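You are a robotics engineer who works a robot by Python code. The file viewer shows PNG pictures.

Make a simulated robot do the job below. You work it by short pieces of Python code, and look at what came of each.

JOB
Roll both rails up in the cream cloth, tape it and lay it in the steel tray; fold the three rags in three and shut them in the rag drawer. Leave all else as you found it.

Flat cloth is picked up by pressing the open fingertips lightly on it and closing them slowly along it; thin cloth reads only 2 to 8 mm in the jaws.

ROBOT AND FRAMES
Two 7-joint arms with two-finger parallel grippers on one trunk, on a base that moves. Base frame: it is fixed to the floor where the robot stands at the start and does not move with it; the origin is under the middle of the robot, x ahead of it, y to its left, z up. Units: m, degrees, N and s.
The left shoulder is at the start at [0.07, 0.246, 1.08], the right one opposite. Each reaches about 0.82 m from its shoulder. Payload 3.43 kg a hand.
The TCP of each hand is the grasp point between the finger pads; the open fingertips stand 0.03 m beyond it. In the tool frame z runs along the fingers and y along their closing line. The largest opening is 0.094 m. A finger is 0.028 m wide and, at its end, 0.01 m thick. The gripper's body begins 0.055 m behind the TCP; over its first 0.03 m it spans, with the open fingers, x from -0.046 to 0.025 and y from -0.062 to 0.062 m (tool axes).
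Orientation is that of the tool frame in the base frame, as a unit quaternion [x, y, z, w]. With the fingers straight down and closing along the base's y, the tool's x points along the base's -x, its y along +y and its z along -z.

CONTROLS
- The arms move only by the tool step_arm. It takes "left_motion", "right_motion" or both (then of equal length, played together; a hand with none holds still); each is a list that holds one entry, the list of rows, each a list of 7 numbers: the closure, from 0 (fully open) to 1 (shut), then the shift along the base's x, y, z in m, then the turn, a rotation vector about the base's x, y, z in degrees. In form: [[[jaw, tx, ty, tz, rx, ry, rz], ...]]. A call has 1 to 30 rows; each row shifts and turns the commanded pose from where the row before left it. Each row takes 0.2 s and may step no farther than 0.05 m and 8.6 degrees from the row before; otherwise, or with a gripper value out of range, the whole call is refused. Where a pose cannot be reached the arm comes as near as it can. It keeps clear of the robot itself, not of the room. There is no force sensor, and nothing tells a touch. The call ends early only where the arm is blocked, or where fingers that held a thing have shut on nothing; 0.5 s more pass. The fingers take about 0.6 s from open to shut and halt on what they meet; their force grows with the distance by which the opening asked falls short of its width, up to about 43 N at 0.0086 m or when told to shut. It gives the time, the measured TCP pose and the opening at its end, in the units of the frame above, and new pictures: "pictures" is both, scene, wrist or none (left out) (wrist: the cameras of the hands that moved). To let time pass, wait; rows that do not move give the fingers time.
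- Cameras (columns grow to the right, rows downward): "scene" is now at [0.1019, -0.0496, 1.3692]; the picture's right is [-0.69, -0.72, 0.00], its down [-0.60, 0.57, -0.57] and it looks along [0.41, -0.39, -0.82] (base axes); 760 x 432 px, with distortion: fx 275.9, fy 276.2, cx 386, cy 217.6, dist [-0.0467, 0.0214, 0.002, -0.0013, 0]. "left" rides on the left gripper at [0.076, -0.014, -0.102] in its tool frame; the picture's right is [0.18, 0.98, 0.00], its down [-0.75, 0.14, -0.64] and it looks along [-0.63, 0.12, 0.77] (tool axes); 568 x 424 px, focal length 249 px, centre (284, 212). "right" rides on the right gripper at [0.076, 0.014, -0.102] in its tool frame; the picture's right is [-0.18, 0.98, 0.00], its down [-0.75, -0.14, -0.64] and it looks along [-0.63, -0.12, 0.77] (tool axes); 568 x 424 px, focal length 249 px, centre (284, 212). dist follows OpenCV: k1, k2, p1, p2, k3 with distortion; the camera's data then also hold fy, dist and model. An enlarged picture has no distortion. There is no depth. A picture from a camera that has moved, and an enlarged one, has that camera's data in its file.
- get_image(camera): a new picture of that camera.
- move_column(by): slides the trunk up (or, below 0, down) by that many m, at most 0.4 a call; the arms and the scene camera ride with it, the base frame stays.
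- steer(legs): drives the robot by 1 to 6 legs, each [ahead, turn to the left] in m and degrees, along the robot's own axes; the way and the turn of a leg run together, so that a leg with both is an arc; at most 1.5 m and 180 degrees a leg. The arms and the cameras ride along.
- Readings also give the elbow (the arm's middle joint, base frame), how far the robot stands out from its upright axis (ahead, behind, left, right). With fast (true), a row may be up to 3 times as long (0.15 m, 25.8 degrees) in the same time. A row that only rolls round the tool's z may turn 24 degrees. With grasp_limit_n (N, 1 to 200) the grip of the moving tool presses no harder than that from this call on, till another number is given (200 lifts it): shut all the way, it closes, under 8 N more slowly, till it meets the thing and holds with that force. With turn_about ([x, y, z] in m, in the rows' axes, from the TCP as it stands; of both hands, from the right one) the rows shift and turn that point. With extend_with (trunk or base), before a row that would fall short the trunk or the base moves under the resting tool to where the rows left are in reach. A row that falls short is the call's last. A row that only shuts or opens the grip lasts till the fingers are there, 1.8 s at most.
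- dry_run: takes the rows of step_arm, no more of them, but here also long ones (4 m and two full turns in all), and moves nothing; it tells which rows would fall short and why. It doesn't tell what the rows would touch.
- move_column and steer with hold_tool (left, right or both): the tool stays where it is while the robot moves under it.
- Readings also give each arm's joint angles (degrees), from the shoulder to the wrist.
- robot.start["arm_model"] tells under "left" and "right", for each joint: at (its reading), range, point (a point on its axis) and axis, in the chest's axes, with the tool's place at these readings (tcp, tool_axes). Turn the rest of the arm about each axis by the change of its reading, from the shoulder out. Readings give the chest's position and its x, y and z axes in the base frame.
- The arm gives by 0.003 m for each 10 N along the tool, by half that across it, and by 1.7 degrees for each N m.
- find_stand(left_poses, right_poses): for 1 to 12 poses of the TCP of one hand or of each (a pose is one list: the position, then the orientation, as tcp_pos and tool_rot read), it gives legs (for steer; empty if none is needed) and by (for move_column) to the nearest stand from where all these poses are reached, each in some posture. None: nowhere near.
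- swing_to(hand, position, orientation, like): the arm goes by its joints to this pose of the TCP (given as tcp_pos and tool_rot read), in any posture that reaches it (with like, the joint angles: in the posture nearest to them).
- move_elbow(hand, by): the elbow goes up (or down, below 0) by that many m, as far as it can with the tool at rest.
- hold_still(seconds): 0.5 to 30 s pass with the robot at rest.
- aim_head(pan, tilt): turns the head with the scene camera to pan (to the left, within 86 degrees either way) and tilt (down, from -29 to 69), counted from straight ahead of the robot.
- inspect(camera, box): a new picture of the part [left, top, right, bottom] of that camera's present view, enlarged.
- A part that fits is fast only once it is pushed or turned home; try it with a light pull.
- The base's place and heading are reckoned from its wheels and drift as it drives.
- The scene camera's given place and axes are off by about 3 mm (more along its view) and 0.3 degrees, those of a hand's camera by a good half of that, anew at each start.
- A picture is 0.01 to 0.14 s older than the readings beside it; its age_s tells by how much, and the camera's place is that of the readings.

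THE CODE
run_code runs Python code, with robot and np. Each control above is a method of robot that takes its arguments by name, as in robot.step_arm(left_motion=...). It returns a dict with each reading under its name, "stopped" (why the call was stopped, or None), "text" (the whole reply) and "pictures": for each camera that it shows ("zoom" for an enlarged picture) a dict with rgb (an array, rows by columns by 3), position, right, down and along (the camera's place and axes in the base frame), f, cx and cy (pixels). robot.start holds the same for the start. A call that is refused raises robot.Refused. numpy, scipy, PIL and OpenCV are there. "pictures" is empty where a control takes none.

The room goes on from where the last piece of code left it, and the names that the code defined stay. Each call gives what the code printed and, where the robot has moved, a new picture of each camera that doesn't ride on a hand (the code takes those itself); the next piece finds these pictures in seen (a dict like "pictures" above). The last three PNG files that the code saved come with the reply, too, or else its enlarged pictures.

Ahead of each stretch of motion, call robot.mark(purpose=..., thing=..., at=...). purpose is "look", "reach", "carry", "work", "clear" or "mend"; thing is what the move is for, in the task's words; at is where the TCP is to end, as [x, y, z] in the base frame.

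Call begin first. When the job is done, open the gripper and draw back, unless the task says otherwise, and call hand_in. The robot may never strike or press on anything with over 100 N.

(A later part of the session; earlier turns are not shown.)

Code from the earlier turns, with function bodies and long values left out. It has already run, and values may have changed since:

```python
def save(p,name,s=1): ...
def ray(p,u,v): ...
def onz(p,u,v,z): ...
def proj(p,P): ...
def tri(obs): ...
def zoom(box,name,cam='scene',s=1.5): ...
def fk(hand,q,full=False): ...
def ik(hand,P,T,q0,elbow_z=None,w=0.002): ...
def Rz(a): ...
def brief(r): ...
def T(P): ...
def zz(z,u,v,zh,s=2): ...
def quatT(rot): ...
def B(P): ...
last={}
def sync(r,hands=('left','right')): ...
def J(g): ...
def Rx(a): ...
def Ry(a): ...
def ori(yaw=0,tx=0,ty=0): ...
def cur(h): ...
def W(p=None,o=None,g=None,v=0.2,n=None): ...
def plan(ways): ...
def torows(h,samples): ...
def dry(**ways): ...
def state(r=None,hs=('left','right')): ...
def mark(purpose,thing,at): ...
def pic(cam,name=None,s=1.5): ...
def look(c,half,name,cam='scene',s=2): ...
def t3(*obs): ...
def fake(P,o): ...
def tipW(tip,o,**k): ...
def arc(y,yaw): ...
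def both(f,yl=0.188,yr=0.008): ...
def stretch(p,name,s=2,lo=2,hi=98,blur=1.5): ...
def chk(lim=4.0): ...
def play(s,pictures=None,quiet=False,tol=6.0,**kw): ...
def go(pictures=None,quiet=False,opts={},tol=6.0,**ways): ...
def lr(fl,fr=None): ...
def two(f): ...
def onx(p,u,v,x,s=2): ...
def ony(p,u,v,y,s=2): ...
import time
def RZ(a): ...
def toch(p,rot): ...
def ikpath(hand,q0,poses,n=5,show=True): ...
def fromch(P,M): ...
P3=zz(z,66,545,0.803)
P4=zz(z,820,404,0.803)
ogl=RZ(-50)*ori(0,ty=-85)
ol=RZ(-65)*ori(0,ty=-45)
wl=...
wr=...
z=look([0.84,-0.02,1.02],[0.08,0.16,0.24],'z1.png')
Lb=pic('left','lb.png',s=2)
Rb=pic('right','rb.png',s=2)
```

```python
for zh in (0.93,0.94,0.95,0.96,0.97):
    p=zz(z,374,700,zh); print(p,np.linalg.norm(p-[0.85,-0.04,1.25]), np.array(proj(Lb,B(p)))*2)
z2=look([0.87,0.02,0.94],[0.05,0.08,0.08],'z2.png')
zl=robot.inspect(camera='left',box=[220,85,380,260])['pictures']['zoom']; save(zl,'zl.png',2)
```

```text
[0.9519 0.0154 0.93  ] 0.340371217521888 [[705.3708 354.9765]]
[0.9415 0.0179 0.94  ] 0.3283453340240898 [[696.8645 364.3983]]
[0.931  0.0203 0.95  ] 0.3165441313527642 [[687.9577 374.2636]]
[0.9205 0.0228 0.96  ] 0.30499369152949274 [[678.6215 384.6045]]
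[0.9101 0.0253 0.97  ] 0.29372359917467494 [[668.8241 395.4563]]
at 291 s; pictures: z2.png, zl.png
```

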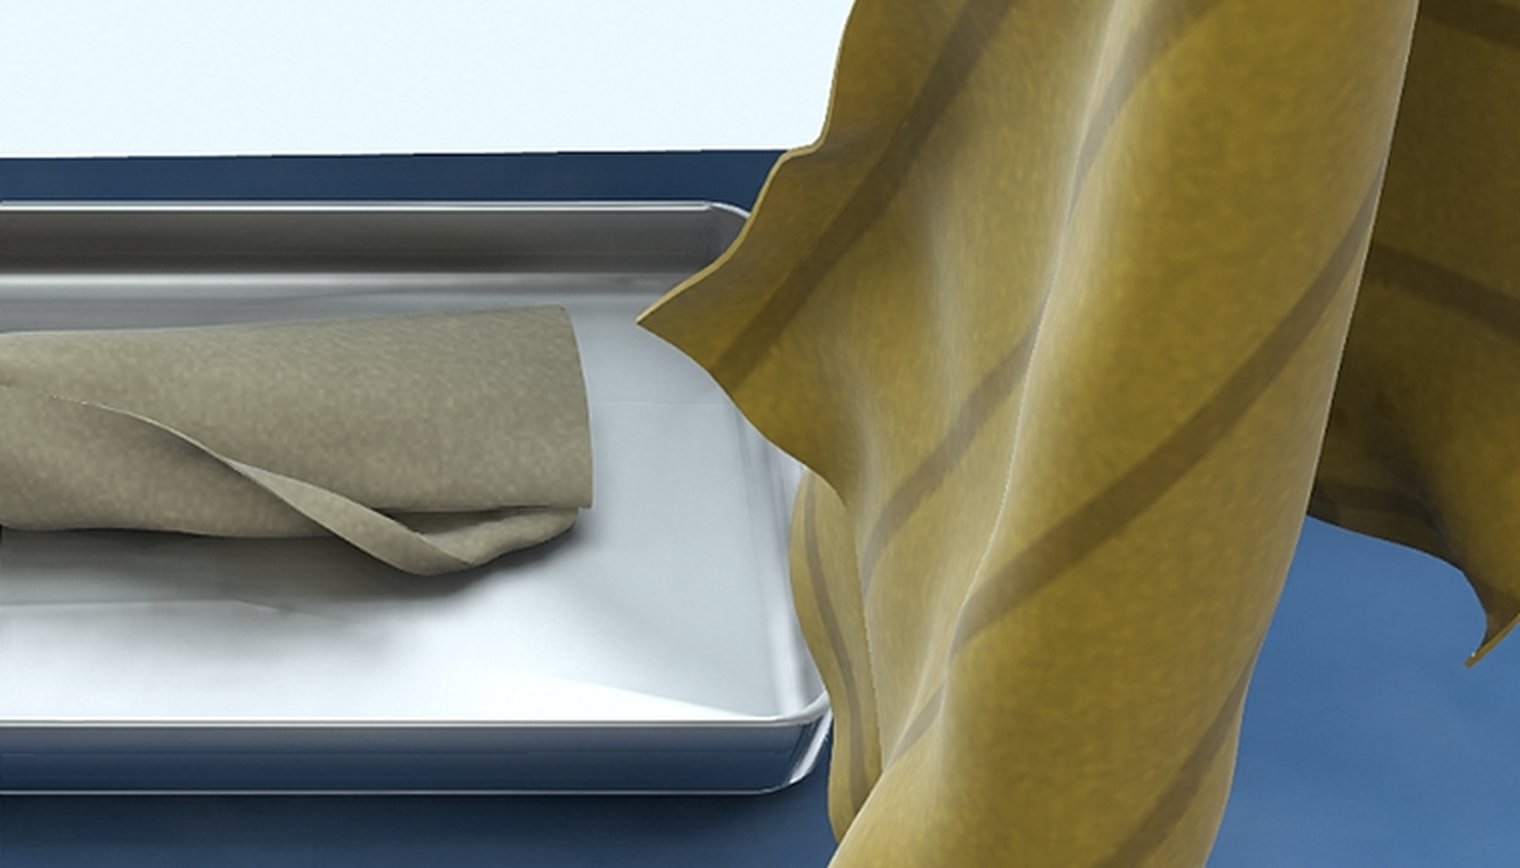

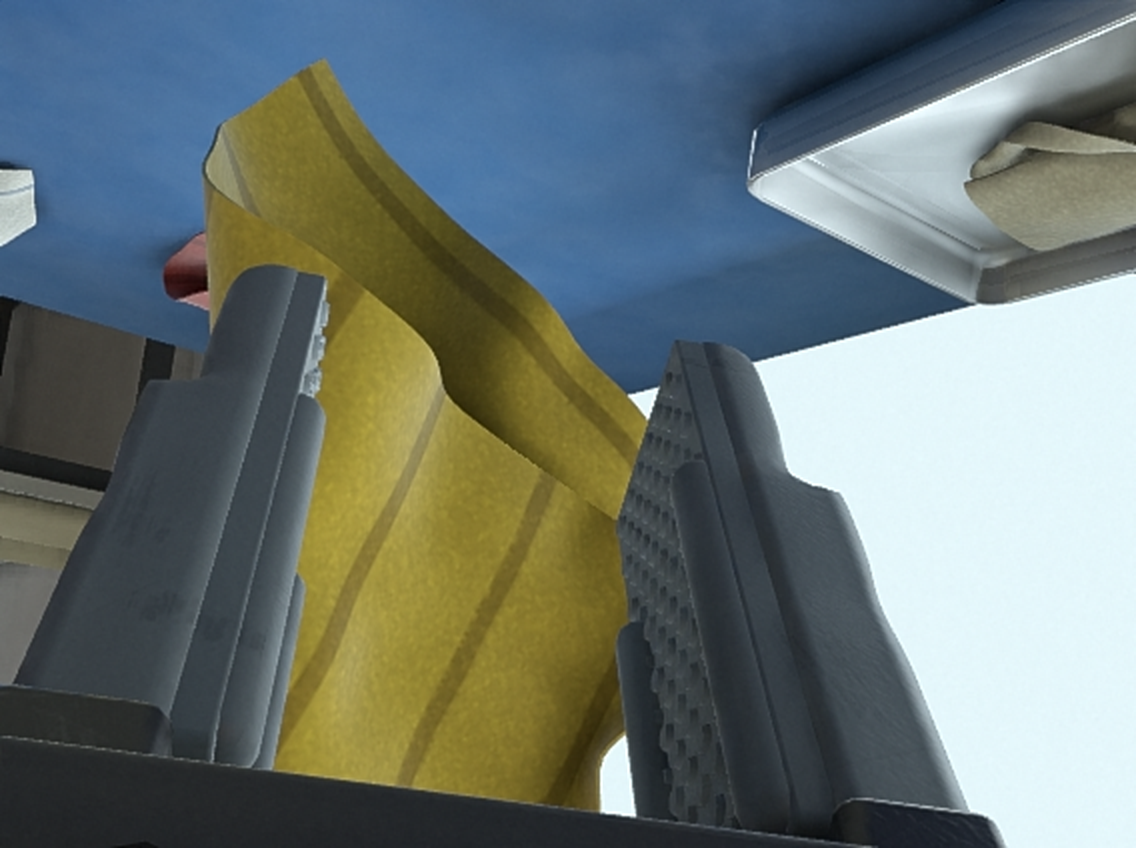

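```python
print(t3((z2,866,585),(zl,555,478)),t3((z2,885,775),(zl,443,385)))
oR=RZ(70)*ori(120,ty=-25)
wr=[tipW([0.855,-0.04,1.26],oR,n=11)]
print(dry(right=wr))
mark('mend','yellow rag, corner turned to the left hand',[0.85,-0.052,1.287])
r=go(right=wr,pictures=None)
time.sleep(3)
z2=look([0.83,0.03,0.96],[0.05,0.09,0.09],'z2.png')
Lb=pic('left','lb.png',s=2)
```

```text
(array([ 0.866 , -0.0073,  0.9553]), [0.0015, 0.0015]) (array([ 0.8322, -0.0102,  0.9402]), [0.0043, 0.0043])
dry 11 rows: every row is in reach
None
t=294.1 right at [ 0.8519 -0.05    1.2859] err [ 1.2809  1.9137 -1.2892] mm 0.2deg gap 0.0019 q [125.7, 38.3, 85.1, 67.7, -14.8, -117.7, -113.7] el [ 0.5597 -0.2608  1.301 ] chest z 1.1594
at 296 s; pictures: scene, z2.png, lb.png
```

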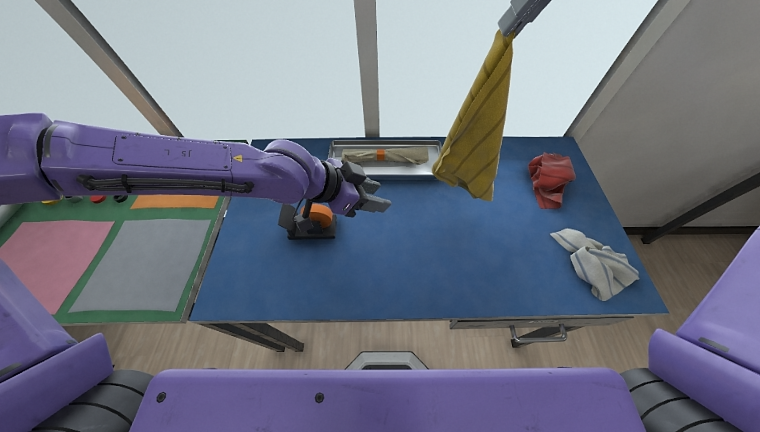

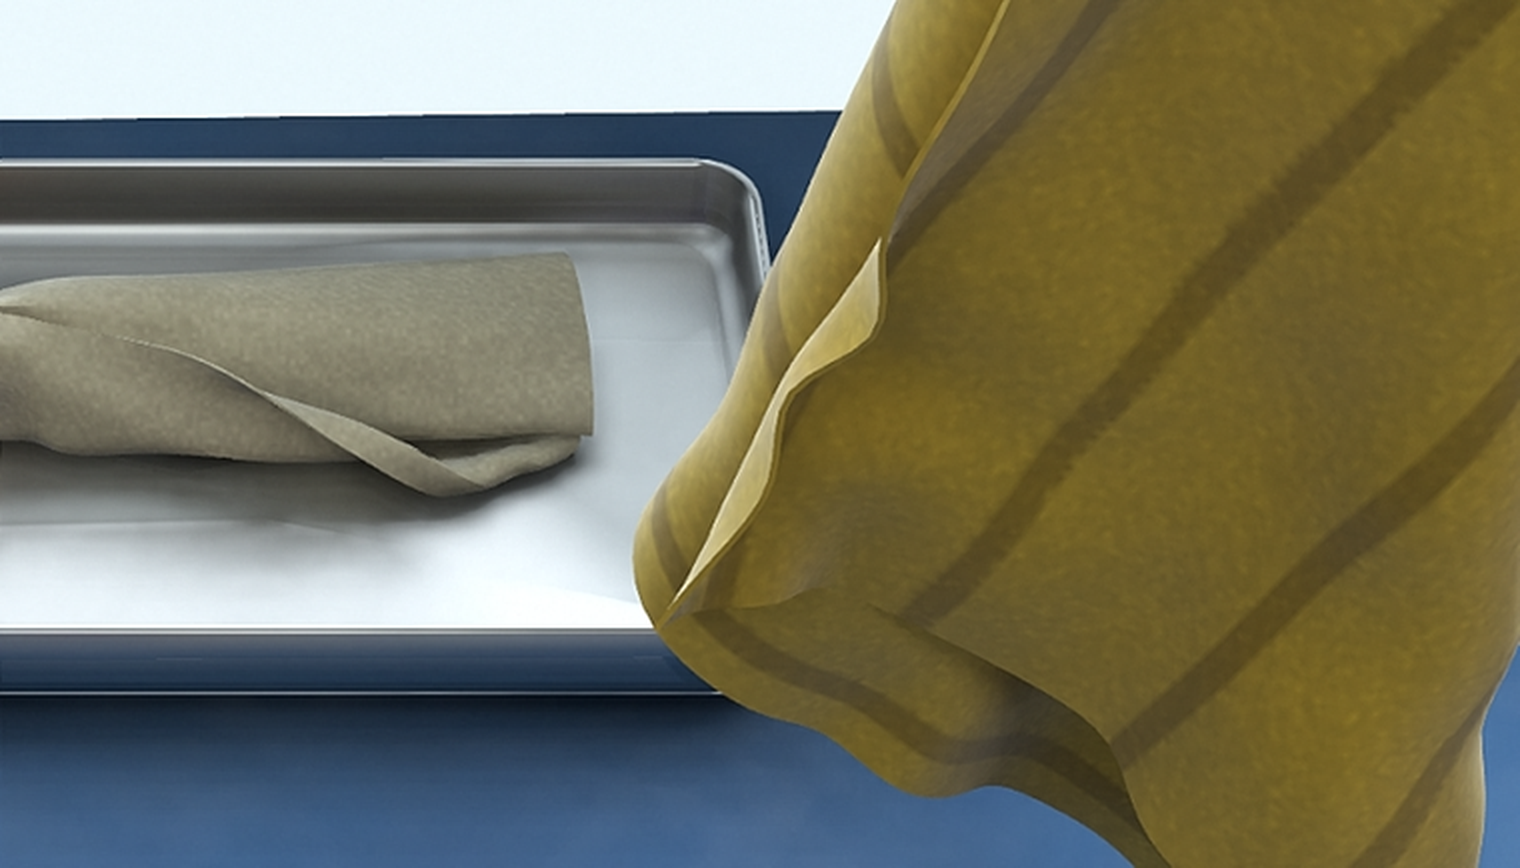

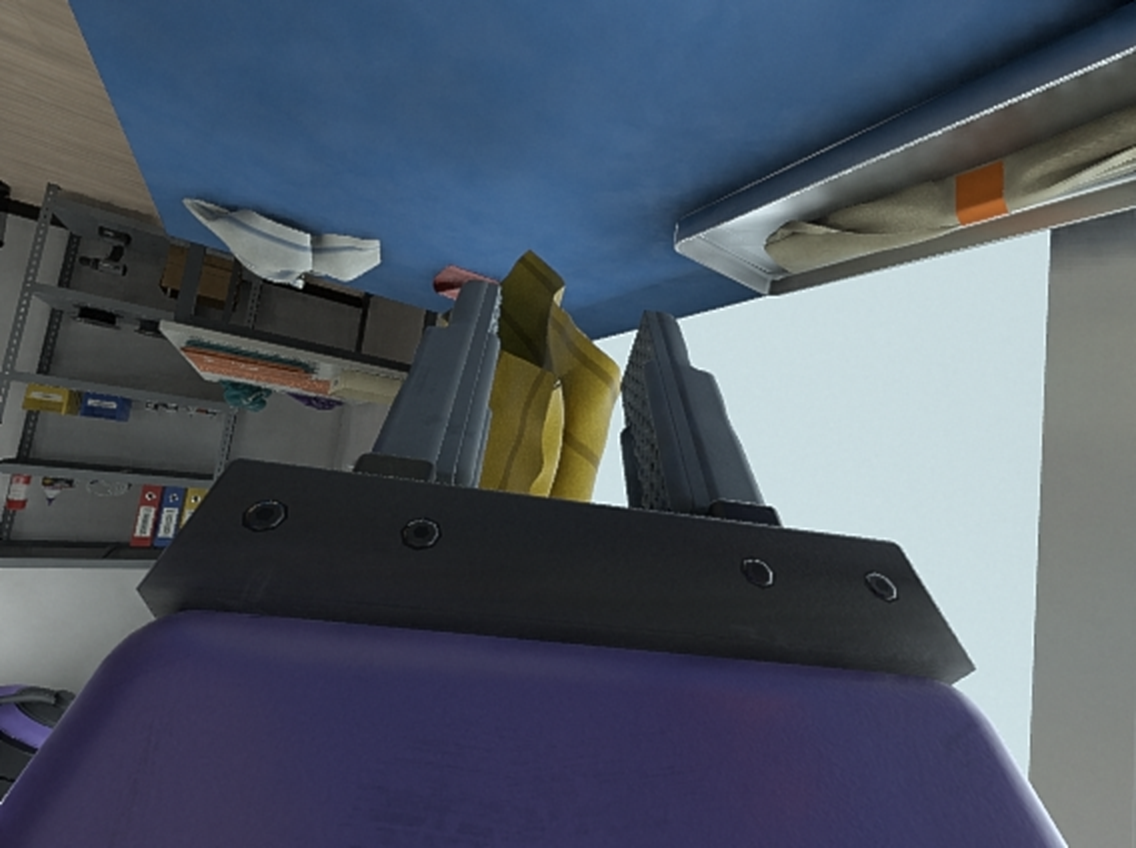

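```python
zl=robot.inspect(camera='left',box=[235,150,325,255])['pictures']['zoom']; save(zl,'zl.png',2)
z2=look([0.83,0.03,0.96],[0.05,0.09,0.09],'z2.png')
print(t3((z2,662,628),(Lb,557,383)))
```

```text
(array([0.815 , 0.0329, 0.9809]), [0.0005, 0.0005])
at 296 s; pictures: zl.png, z2.png
```

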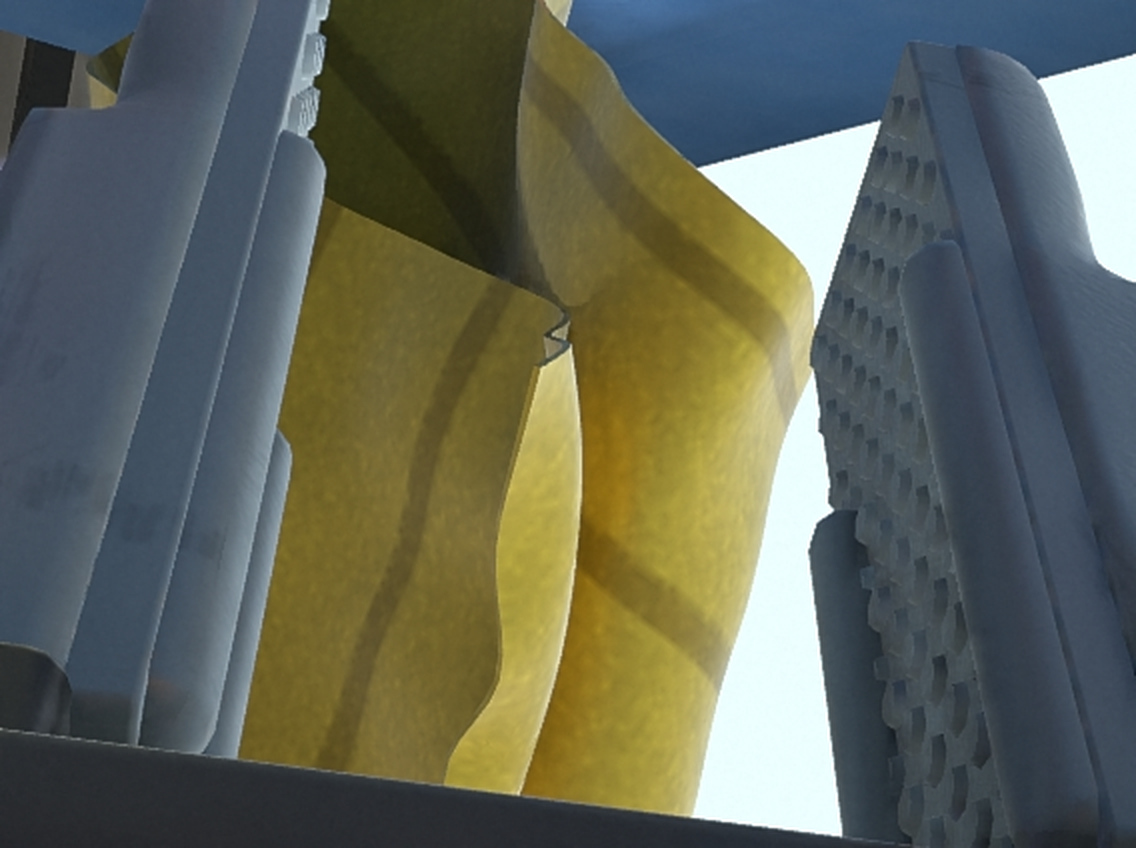

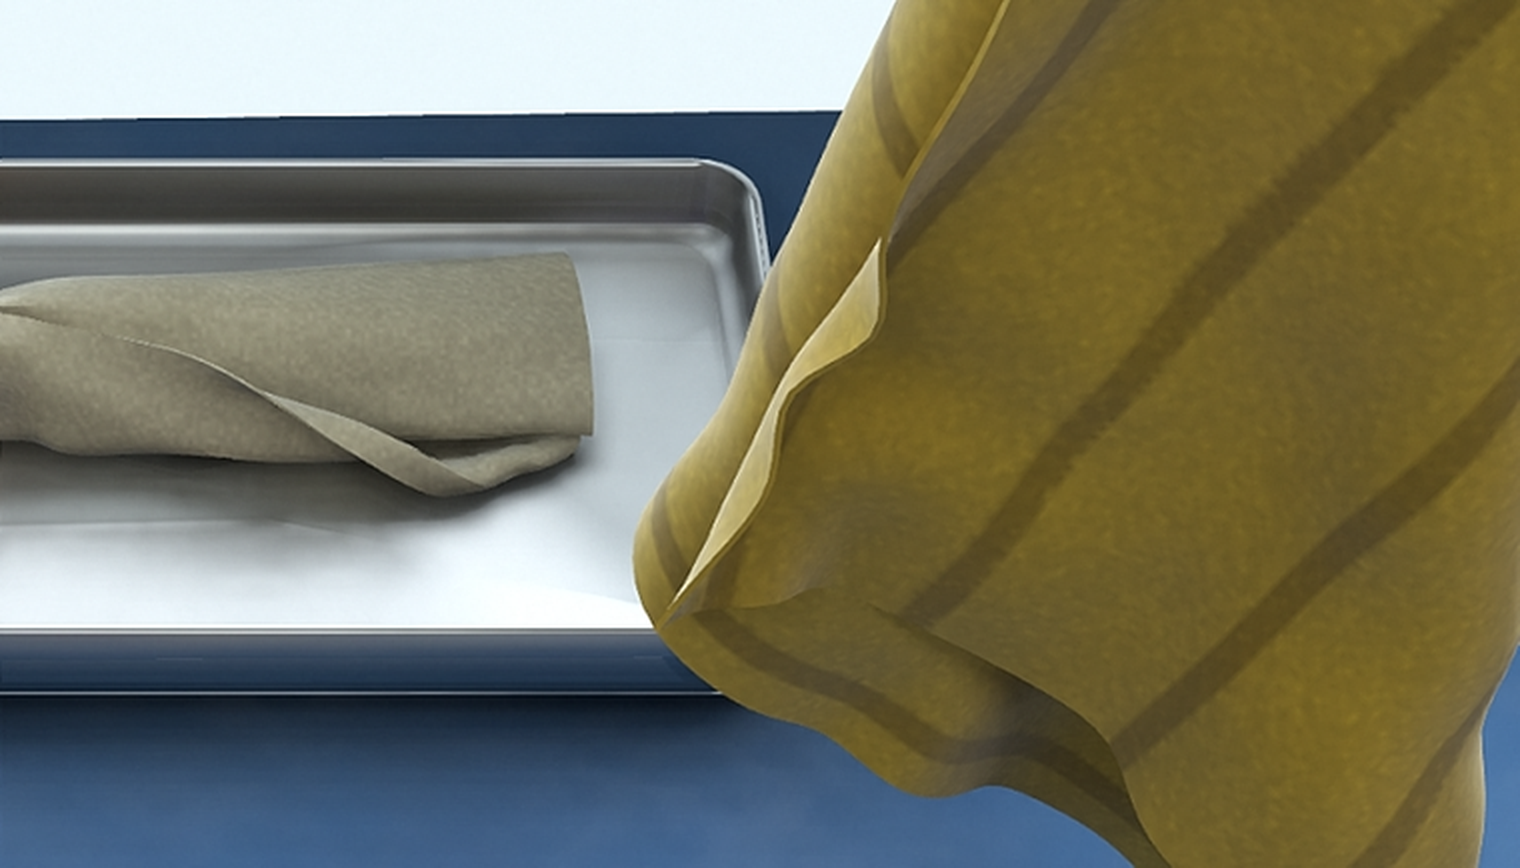

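```python
P1,e=t3((z2,662,628),(zl,540,366));print(P1,e)
Q,e=t3((z2,915,618),(zl,505,280));print(Q,e,Q-P1)
E_,e=t3((z2,868,335),(zl,490,695));print(E_,e,E_-P1)
ogl=RZ(-55)*ori(0,ty=-66)
d=ogl.apply([0,0,1]); up=-ogl.apply([1,0,0]); print(d,up)
tip=P1+0.021*d+0.012*up
wl=[tipW(tip-0.04*d,ogl,g=0.04,v=0.15),tipW(tip,ogl,v=0.08)]
q=ikpath('left',last['left_joint angles'],[([0.75,0.15,0.99],ol),(tip-0.04*d,ogl),(tip,ogl)],n=2)
print(dry(left=wl))
mark('reach','yellow rag, true corner',tip-0.03*d)
r=go(left=wl,pictures='wrist')
save(r['pictures']['left'],'lb.png',2)
z2=look([0.83,0.03,0.96],[0.05,0.09,0.09],'z2.png')
```

```text
[0.8118 0.0342 0.9857] [0.0011, 0.0011]
[ 0.831  -0.014   0.9645] [0.0005, 0.0005] [ 0.0192 -0.0481 -0.0212]
[0.8269 0.0078 1.0336] [0.0, 0.0] [ 0.0151 -0.0264  0.0479]
[ 0.524  -0.7483 -0.4067] [ 0.2333 -0.3332  0.9135]
[0.777 0.097 0.997] [ 107.   42.   67.  124. -119.  -29.   55.] 0.0 [0.3  0.42 0.06]
[0.805 0.044 1.004] [  87.   36.   81.  118. -143.  -36.   73.] 0.0 [ 0.32  0.39 -0.02]
[0.815 0.029 0.996] [  86.   32.   82.  113. -144.  -35.   73.] 0.0 [ 0.33  0.38 -0.02]
[0.826 0.014 0.988] [  85.   29.   82.  109. -145.  -35.   73.] 0.0 [ 0.34  0.36 -0.03]
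dry 7 rows: every row is in reach
None
t=297.4 left at [0.8097 0.0365 1.0008] err [-0.1491 -0.3911  0.4865] mm 0.2deg gap 0.0399 q [89.3, 28.3, 77.5, 109.2, -147.4, -32.8, 78.0] el [0.636  0.4987 1.15  ] chest z 1.1601
at 298 s; pictures: scene, lb.png, z2.png
```

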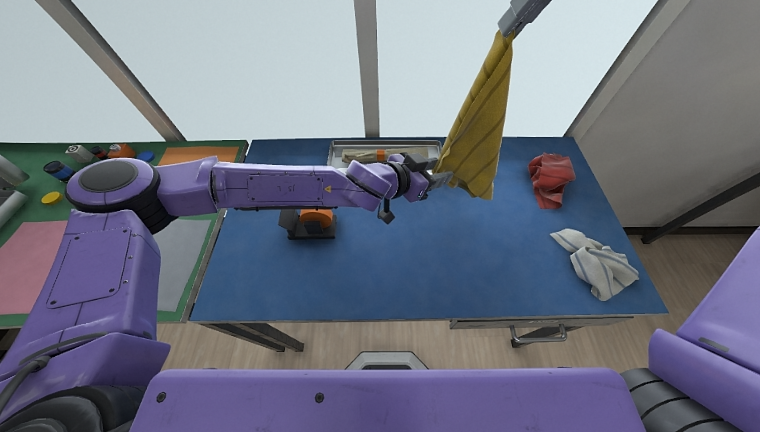

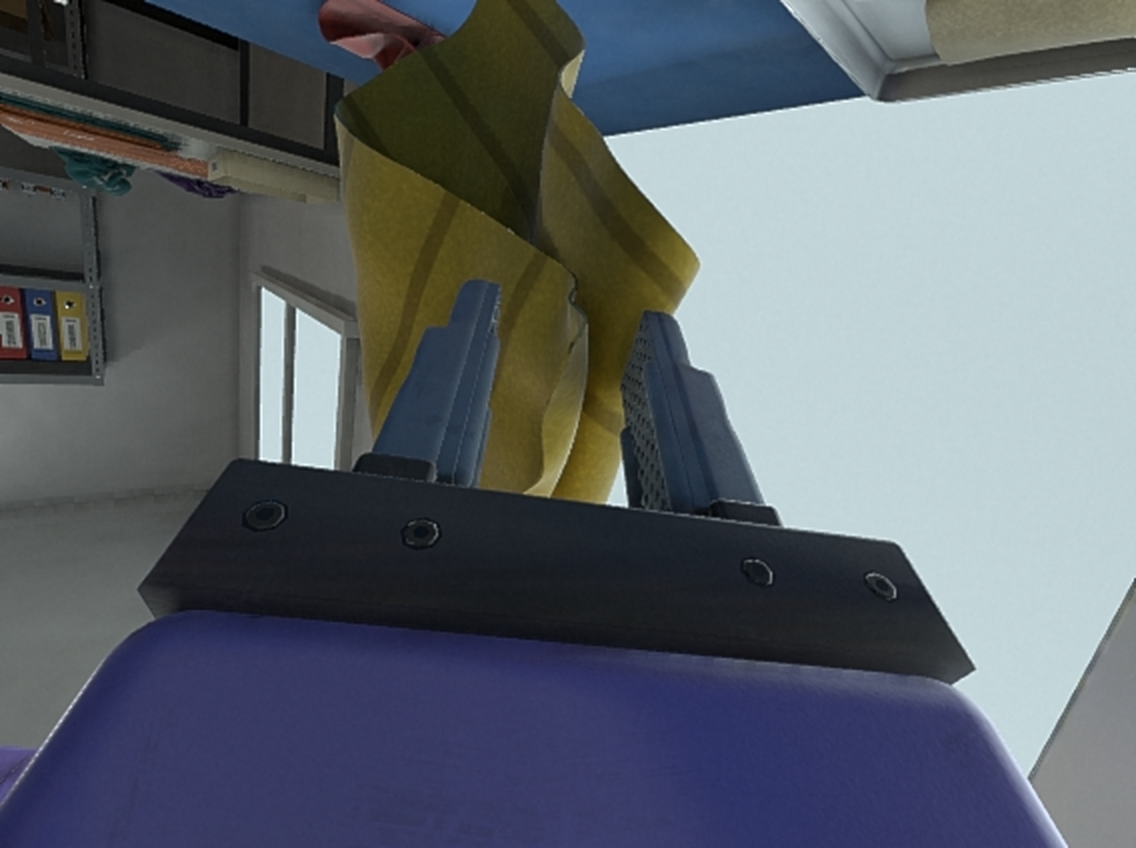

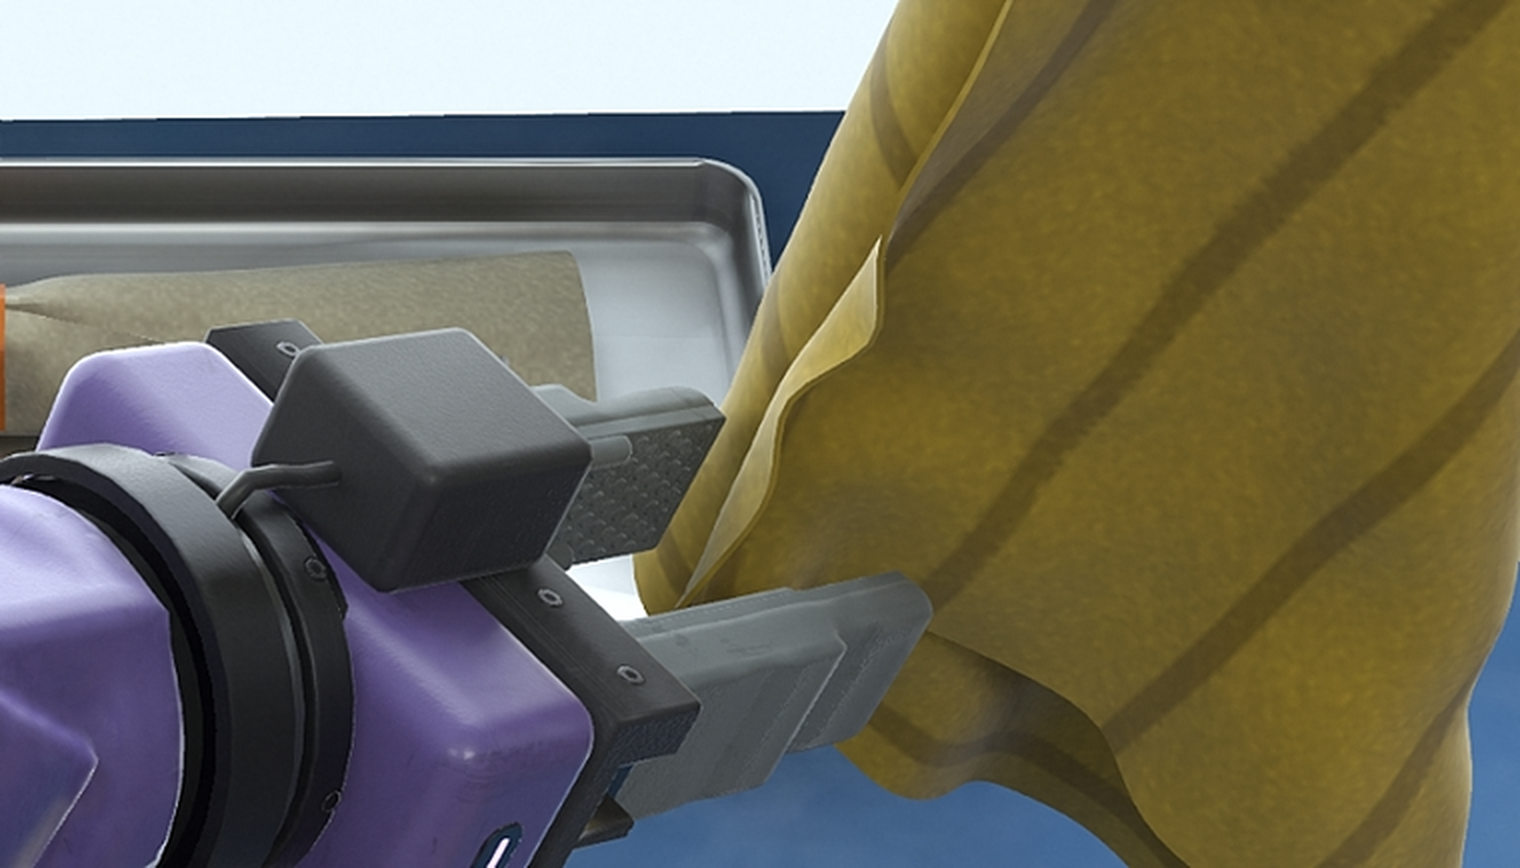

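```python
mark('work','yellow rag, true corner',tip-0.03*d)
r=go(left=[tipW(tip+0.002*d,ogl,g=0.0,n=4),tipW(tip+0.002*d+[0,0,0.001],ogl,g=0.0,n=1)],opts=dict(grasp_limit_n=30))
oL=ori(-90,ty=-10); oR=ori(90,ty=-10)
wl=[tipW([0.79,0.087,1.10],oL,n=14)]; wr=[tipW([0.79,-0.195,1.10],oR,n=14)]
print(dry(left=wl,right=wr))
mark('work','yellow rag, spread',[0.785,0.087,1.13])
r=go(left=wl,right=wr,pictures=None)
time.sleep(1.5)
z=look([0.79,-0.06,0.95],[0.08,0.22,0.19],'z1.png')
Lb=pic('left','lb.png',s=2);Rb=pic('right','rb.png',s=2)
```

```text
t=300.4 left at [0.8108 0.0352 1.0008] err [-0.0599 -0.2199  0.3   ] mm 0.2deg gap 0.0021 q [88.9, 27.9, 77.7, 108.8, -147.9, -33.0, 78.0] el [0.6366 0.4968 1.149 ] chest z 1.1601
dry 14 rows: every row is in reach
None
t=303.8 left at [0.7843 0.0873 1.1297] err [-0.4528  0.3343  0.1558] mm 0.1deg gap 0.0021 q [132.9, 3.6, 65.1, 80.7, -25.5, -91.6, 3.1] el [0.5878 0.3794 1.348 ] chest z 1.1595
t=303.8 right at [ 0.7853 -0.1929  1.1282] err [ 0.5299  2.0756 -1.3442] mm 0.5deg gap 0.0019 q [141.7, 64.5, 54.3, 104.5, -39.1, -107.5, -21.7] el [ 0.4618 -0.3545  1.264 ] chest z 1.1595
at 306 s; pictures: scene, z1.png, lb.png, rb.png
```

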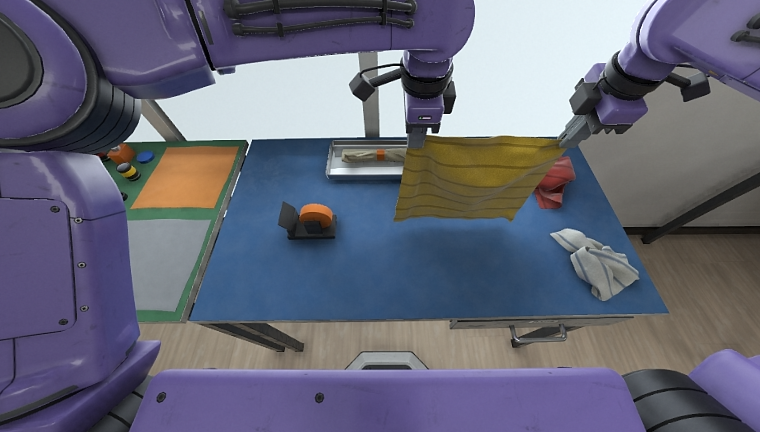

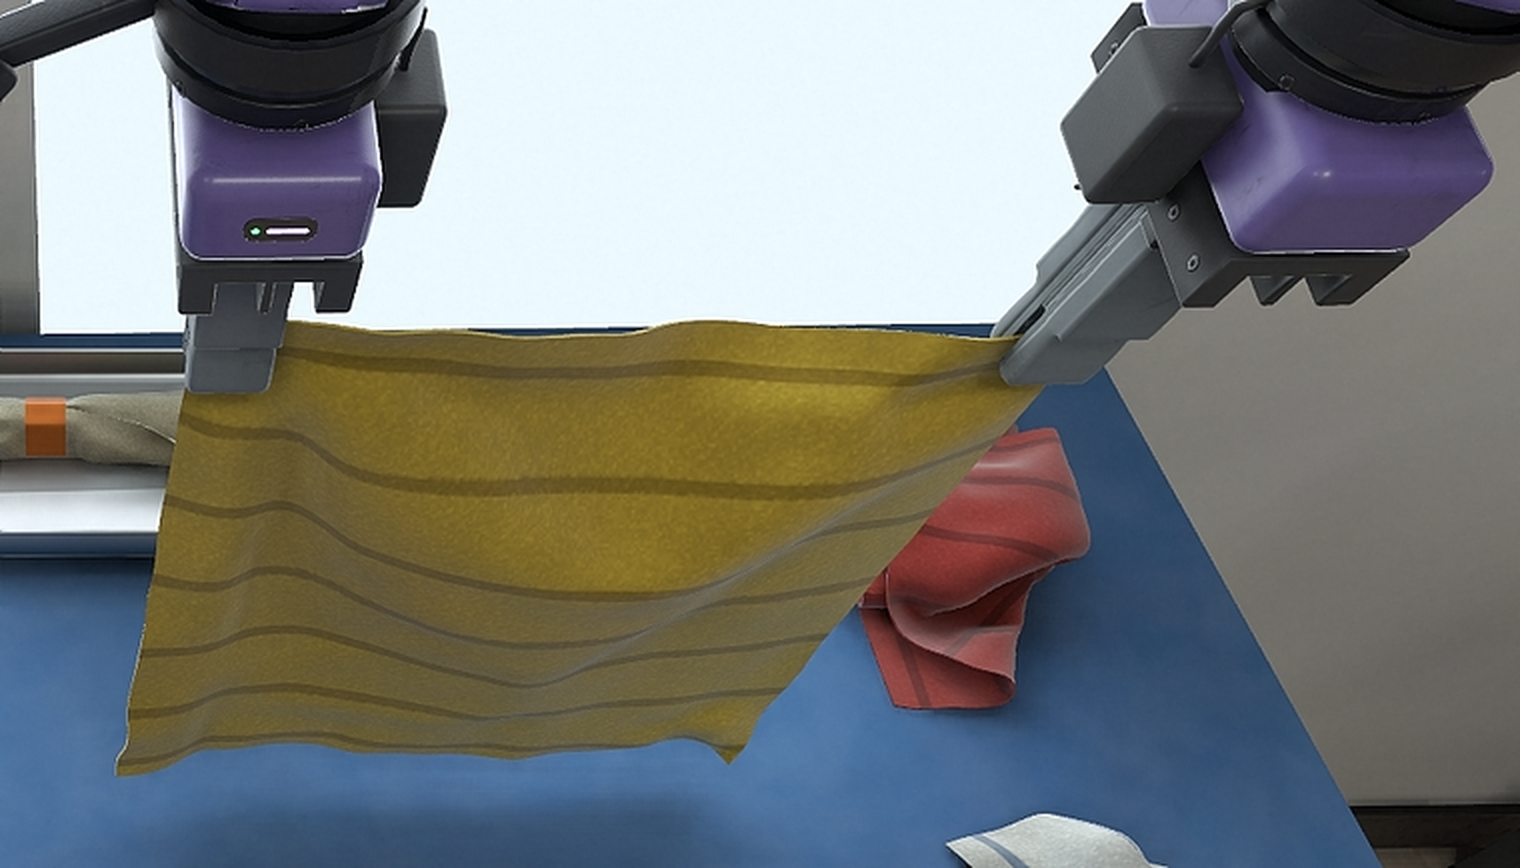

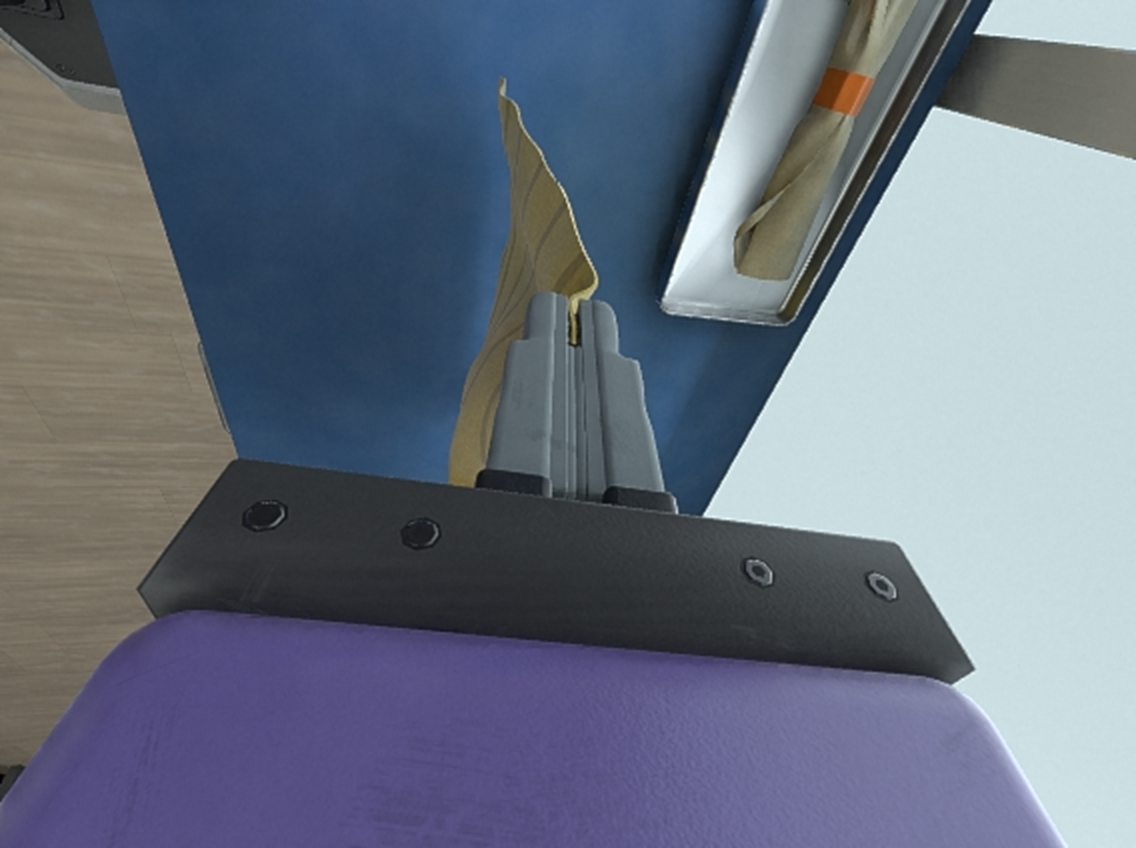

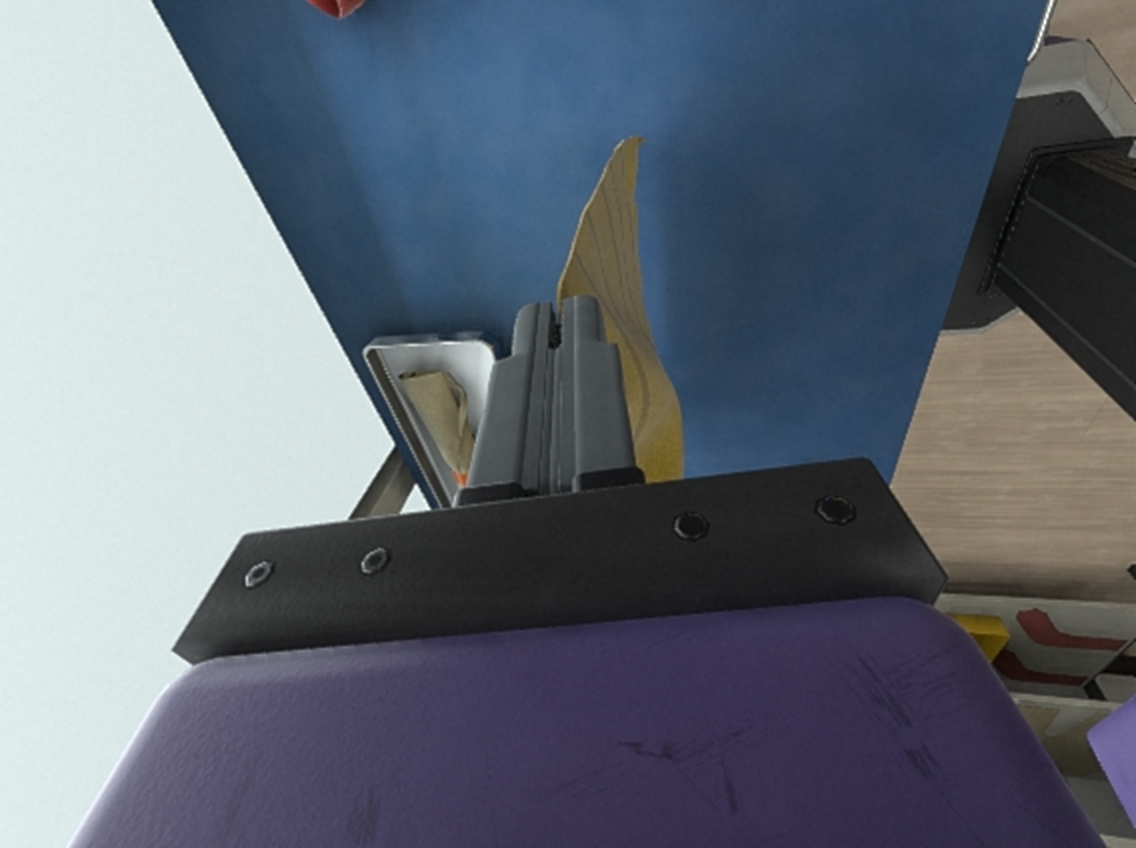

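```python
print(t3((z,116,775),(Lb,502,77)),t3((z,730,764),(Rb,643,138)))
for v,u in ((420,178),(500,166),(578,153),(650,141),(713,130),(762,120)): print(onx(z,u,v,0.792))
```

```text
(array([0.7849, 0.1196, 0.8328]), [0.0019, 0.0019]) (array([ 0.7882, -0.1905,  0.8298]), [0.0017, 0.0017])
[0.792  0.101  1.0677]
[0.792  0.103  1.0254]
[0.792  0.1059 0.9781]
[0.792  0.1089 0.928 ]
[0.792  0.1121 0.878 ]
[0.792  0.1156 0.8342]
at 306 s; pictures: none, as the robot has not moved
```

```python
yl,yr=0.087,-0.197
def both(pts,gl=None):
    wl=[];wr=[]
    for p in pts:
        x,zt,ty,n=p[:4]; g=p[4] if len(p)>4 else None
        wl.append(tipW([x,yl,zt],ori(-90,ty=ty),n=n,g=g)); wr.append(tipW([x,yr,zt],ori(90,ty=ty),n=n,g=g))
    return dict(left=wl,right=wr)
ww=both([(0.785,1.068,-10,2),(0.745,1.04,-10,3),(0.66,0.965,-5,5)])
print(dry(**ww))
mark('work','yellow rag, fold in three',[0.657,yl,0.995])
r=go(**ww)
time.sleep(0.5)
z=look([0.73,-0.06,0.87],[0.1,0.2,0.1],'z1.png')
Lb=pic('left','lb.png',s=2);Rb=pic('right','rb.png',s=2)
```

```text
dry 10 rows: every row is in reach
None
t=308.5 left at [0.6563 0.0872 0.9955] err [-1.1004  0.1889  0.6142] mm 0.3deg gap 0.0021 q [131.7, 3.6, 62.1, 110.0, -40.0, -68.5, 17.9] el [0.5928 0.3799 1.343 ] chest z 1.1604
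t=308.5 right at [ 0.6577 -0.1959  0.9939] err [ 0.3184  1.1356 -0.9858] mm 0.0deg gap 0.0019 q [140.5, 94.6, 45.1, 135.0, -54.8, -113.2, -11.8] el [ 0.372  -0.3924  1.145 ] chest z 1.1604
at 309 s; pictures: scene, z1.png, lb.png, rb.png
```

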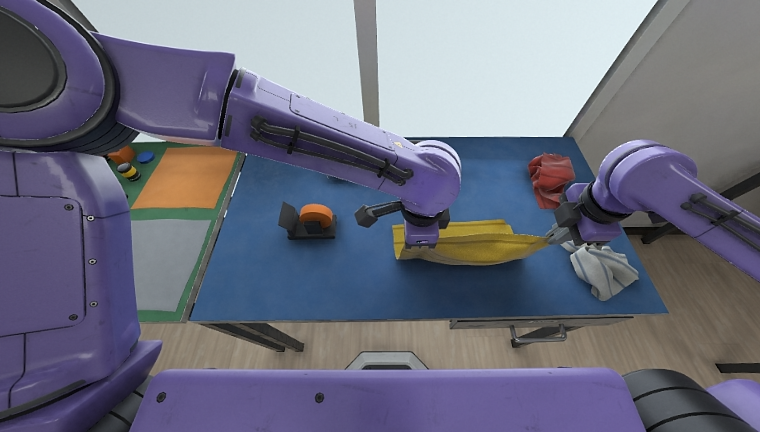

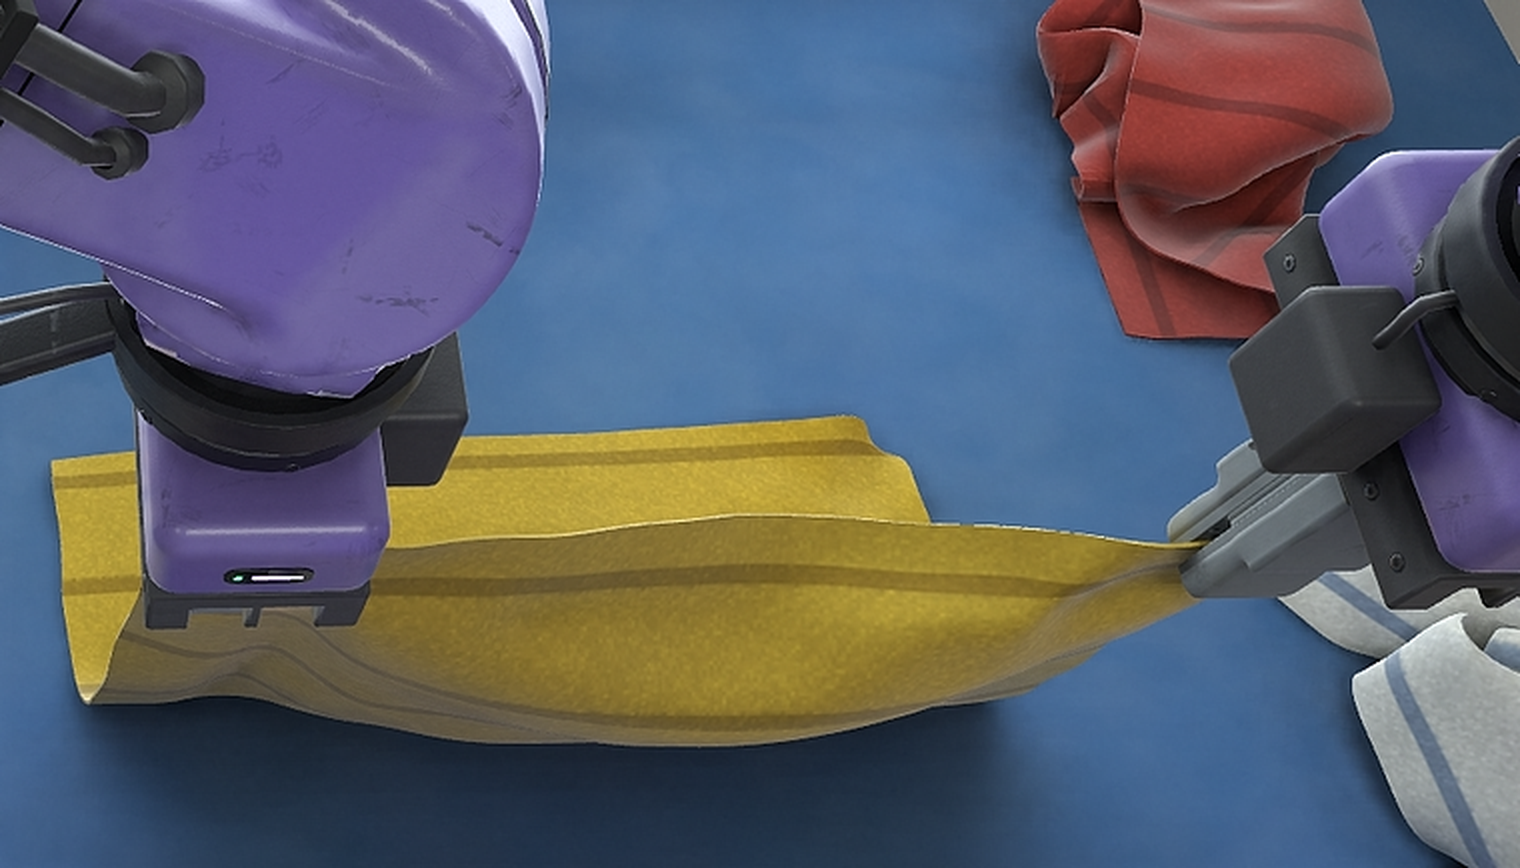

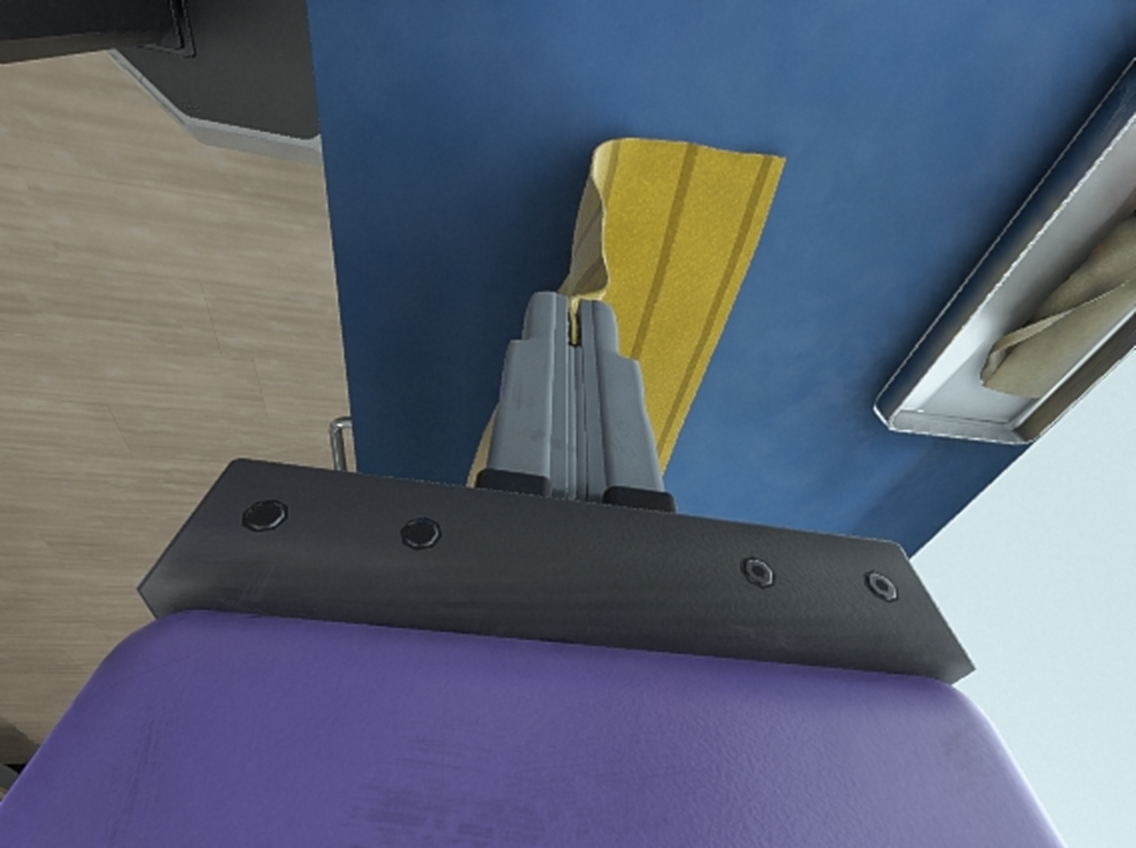

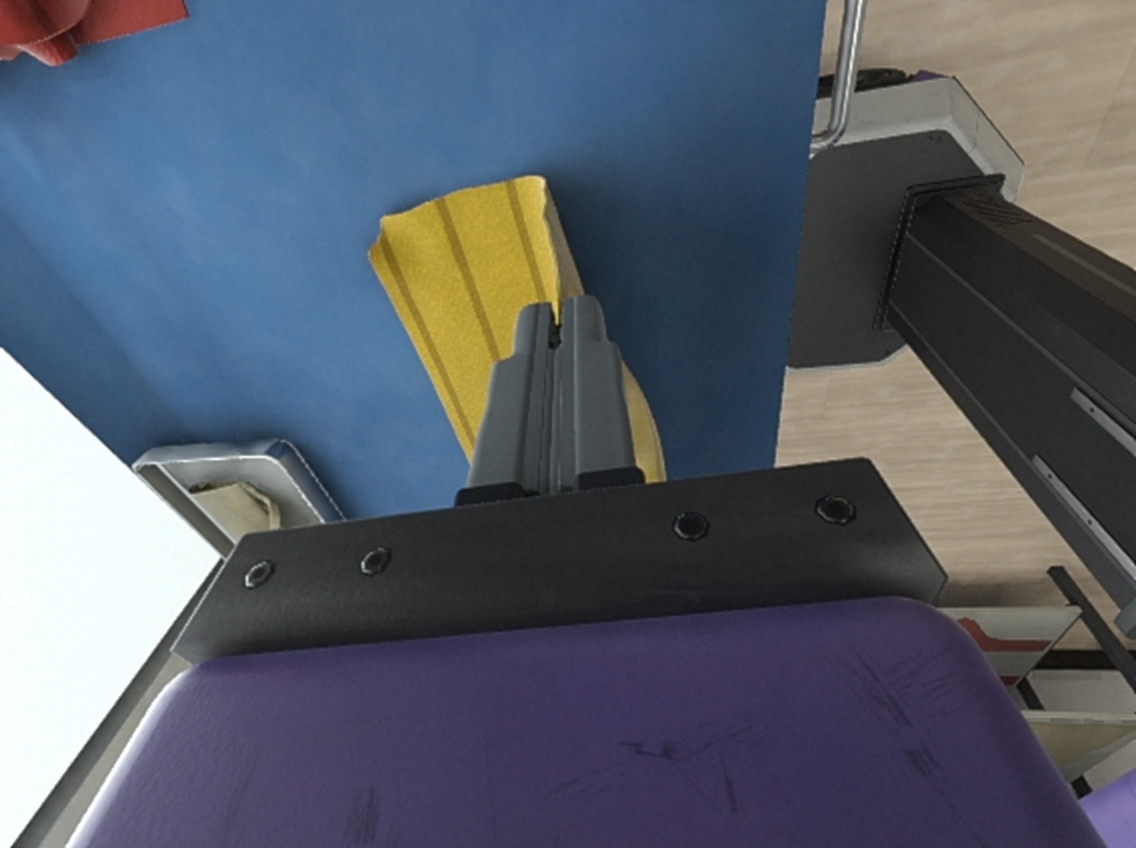

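```python
print(zz(z,52,461,0.802),zz(z,600,430,0.802),zz(z,850,416,0.803),zz(z,900,458,0.802))
print(zz(Lb,785,158,0.802),zz(Lb,692,145,0.802),zz(Lb,617,140,0.802),zz(Lb,598,145,0.806))
print(zz(Rb,370,255,0.802),zz(Rb,441,198,0.802),zz(Rb,507,182,0.802),zz(Rb,543,178,0.806))
```

```text
[0.7899 0.1217 0.802 ] [ 0.8009 -0.0877  0.802 ] [ 0.8054 -0.1841  0.803 ] [ 0.7871 -0.1991  0.802 ]
[0.7902 0.1243 0.802 ] [0.7356 0.1213 0.802 ] [0.6946 0.1166 0.802 ] [0.6844 0.1132 0.806 ]
[ 0.8062 -0.1779  0.802 ] [ 0.7492 -0.2029  0.802 ] [ 0.709  -0.2049  0.802 ] [ 0.688  -0.2046  0.806 ]
at 309 s; pictures: none, as the robot has not moved
```

```python
sk=0.007
def both(pts):
    wl=[];wr=[]
    for p in pts:
        x,zt,ty,n=p[:4]; g=p[4] if len(p)>4 else None
        wl.append(tipW([x-sk,yl,zt],ori(-90,ty=ty),n=n,g=g)); wr.append(tipW([x+sk,yr,zt],ori(90,ty=ty),n=n,g=g))
    return dict(left=wl,right=wr)
yl,yr=0.094,-0.190
ww=both([(0.708,0.977,0,3),(0.76,0.935,3,3),(0.805,0.882,0,4)])
print(dry(**ww))
mark('work','yellow rag, fold in three',[0.798,yl,0.912])
r=go(**ww)
z=look([0.75,-0.05,0.85],[0.08,0.2,0.07],'z1.png')
Lb=pic('left','lb.png',s=2);Rb=pic('right','rb.png',s=2)
```

```text
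dry 10 rows: every row is in reach
None
t=311.5 left at [0.7975 0.0941 0.9126] err [-0.4604  0.0893  0.6   ] mm 0.2deg gap 0.0021 q [109.0, -0.3, 56.0, 77.0, -39.9, -75.0, -3.7] el [0.6445 0.3612 1.238 ] chest z 1.1594
t=311.5 right at [ 0.8123 -0.1883  0.9109] err [ 0.2596  1.6518 -1.1   ] mm 0.3deg gap 0.0019 q [114.0, 56.1, 49.5, 96.1, -55.2, -81.6, -33.9] el [ 0.5301 -0.3315  1.215 ] chest z 1.1594
at 312 s; pictures: scene, z1.png, lb.png, rb.png
```

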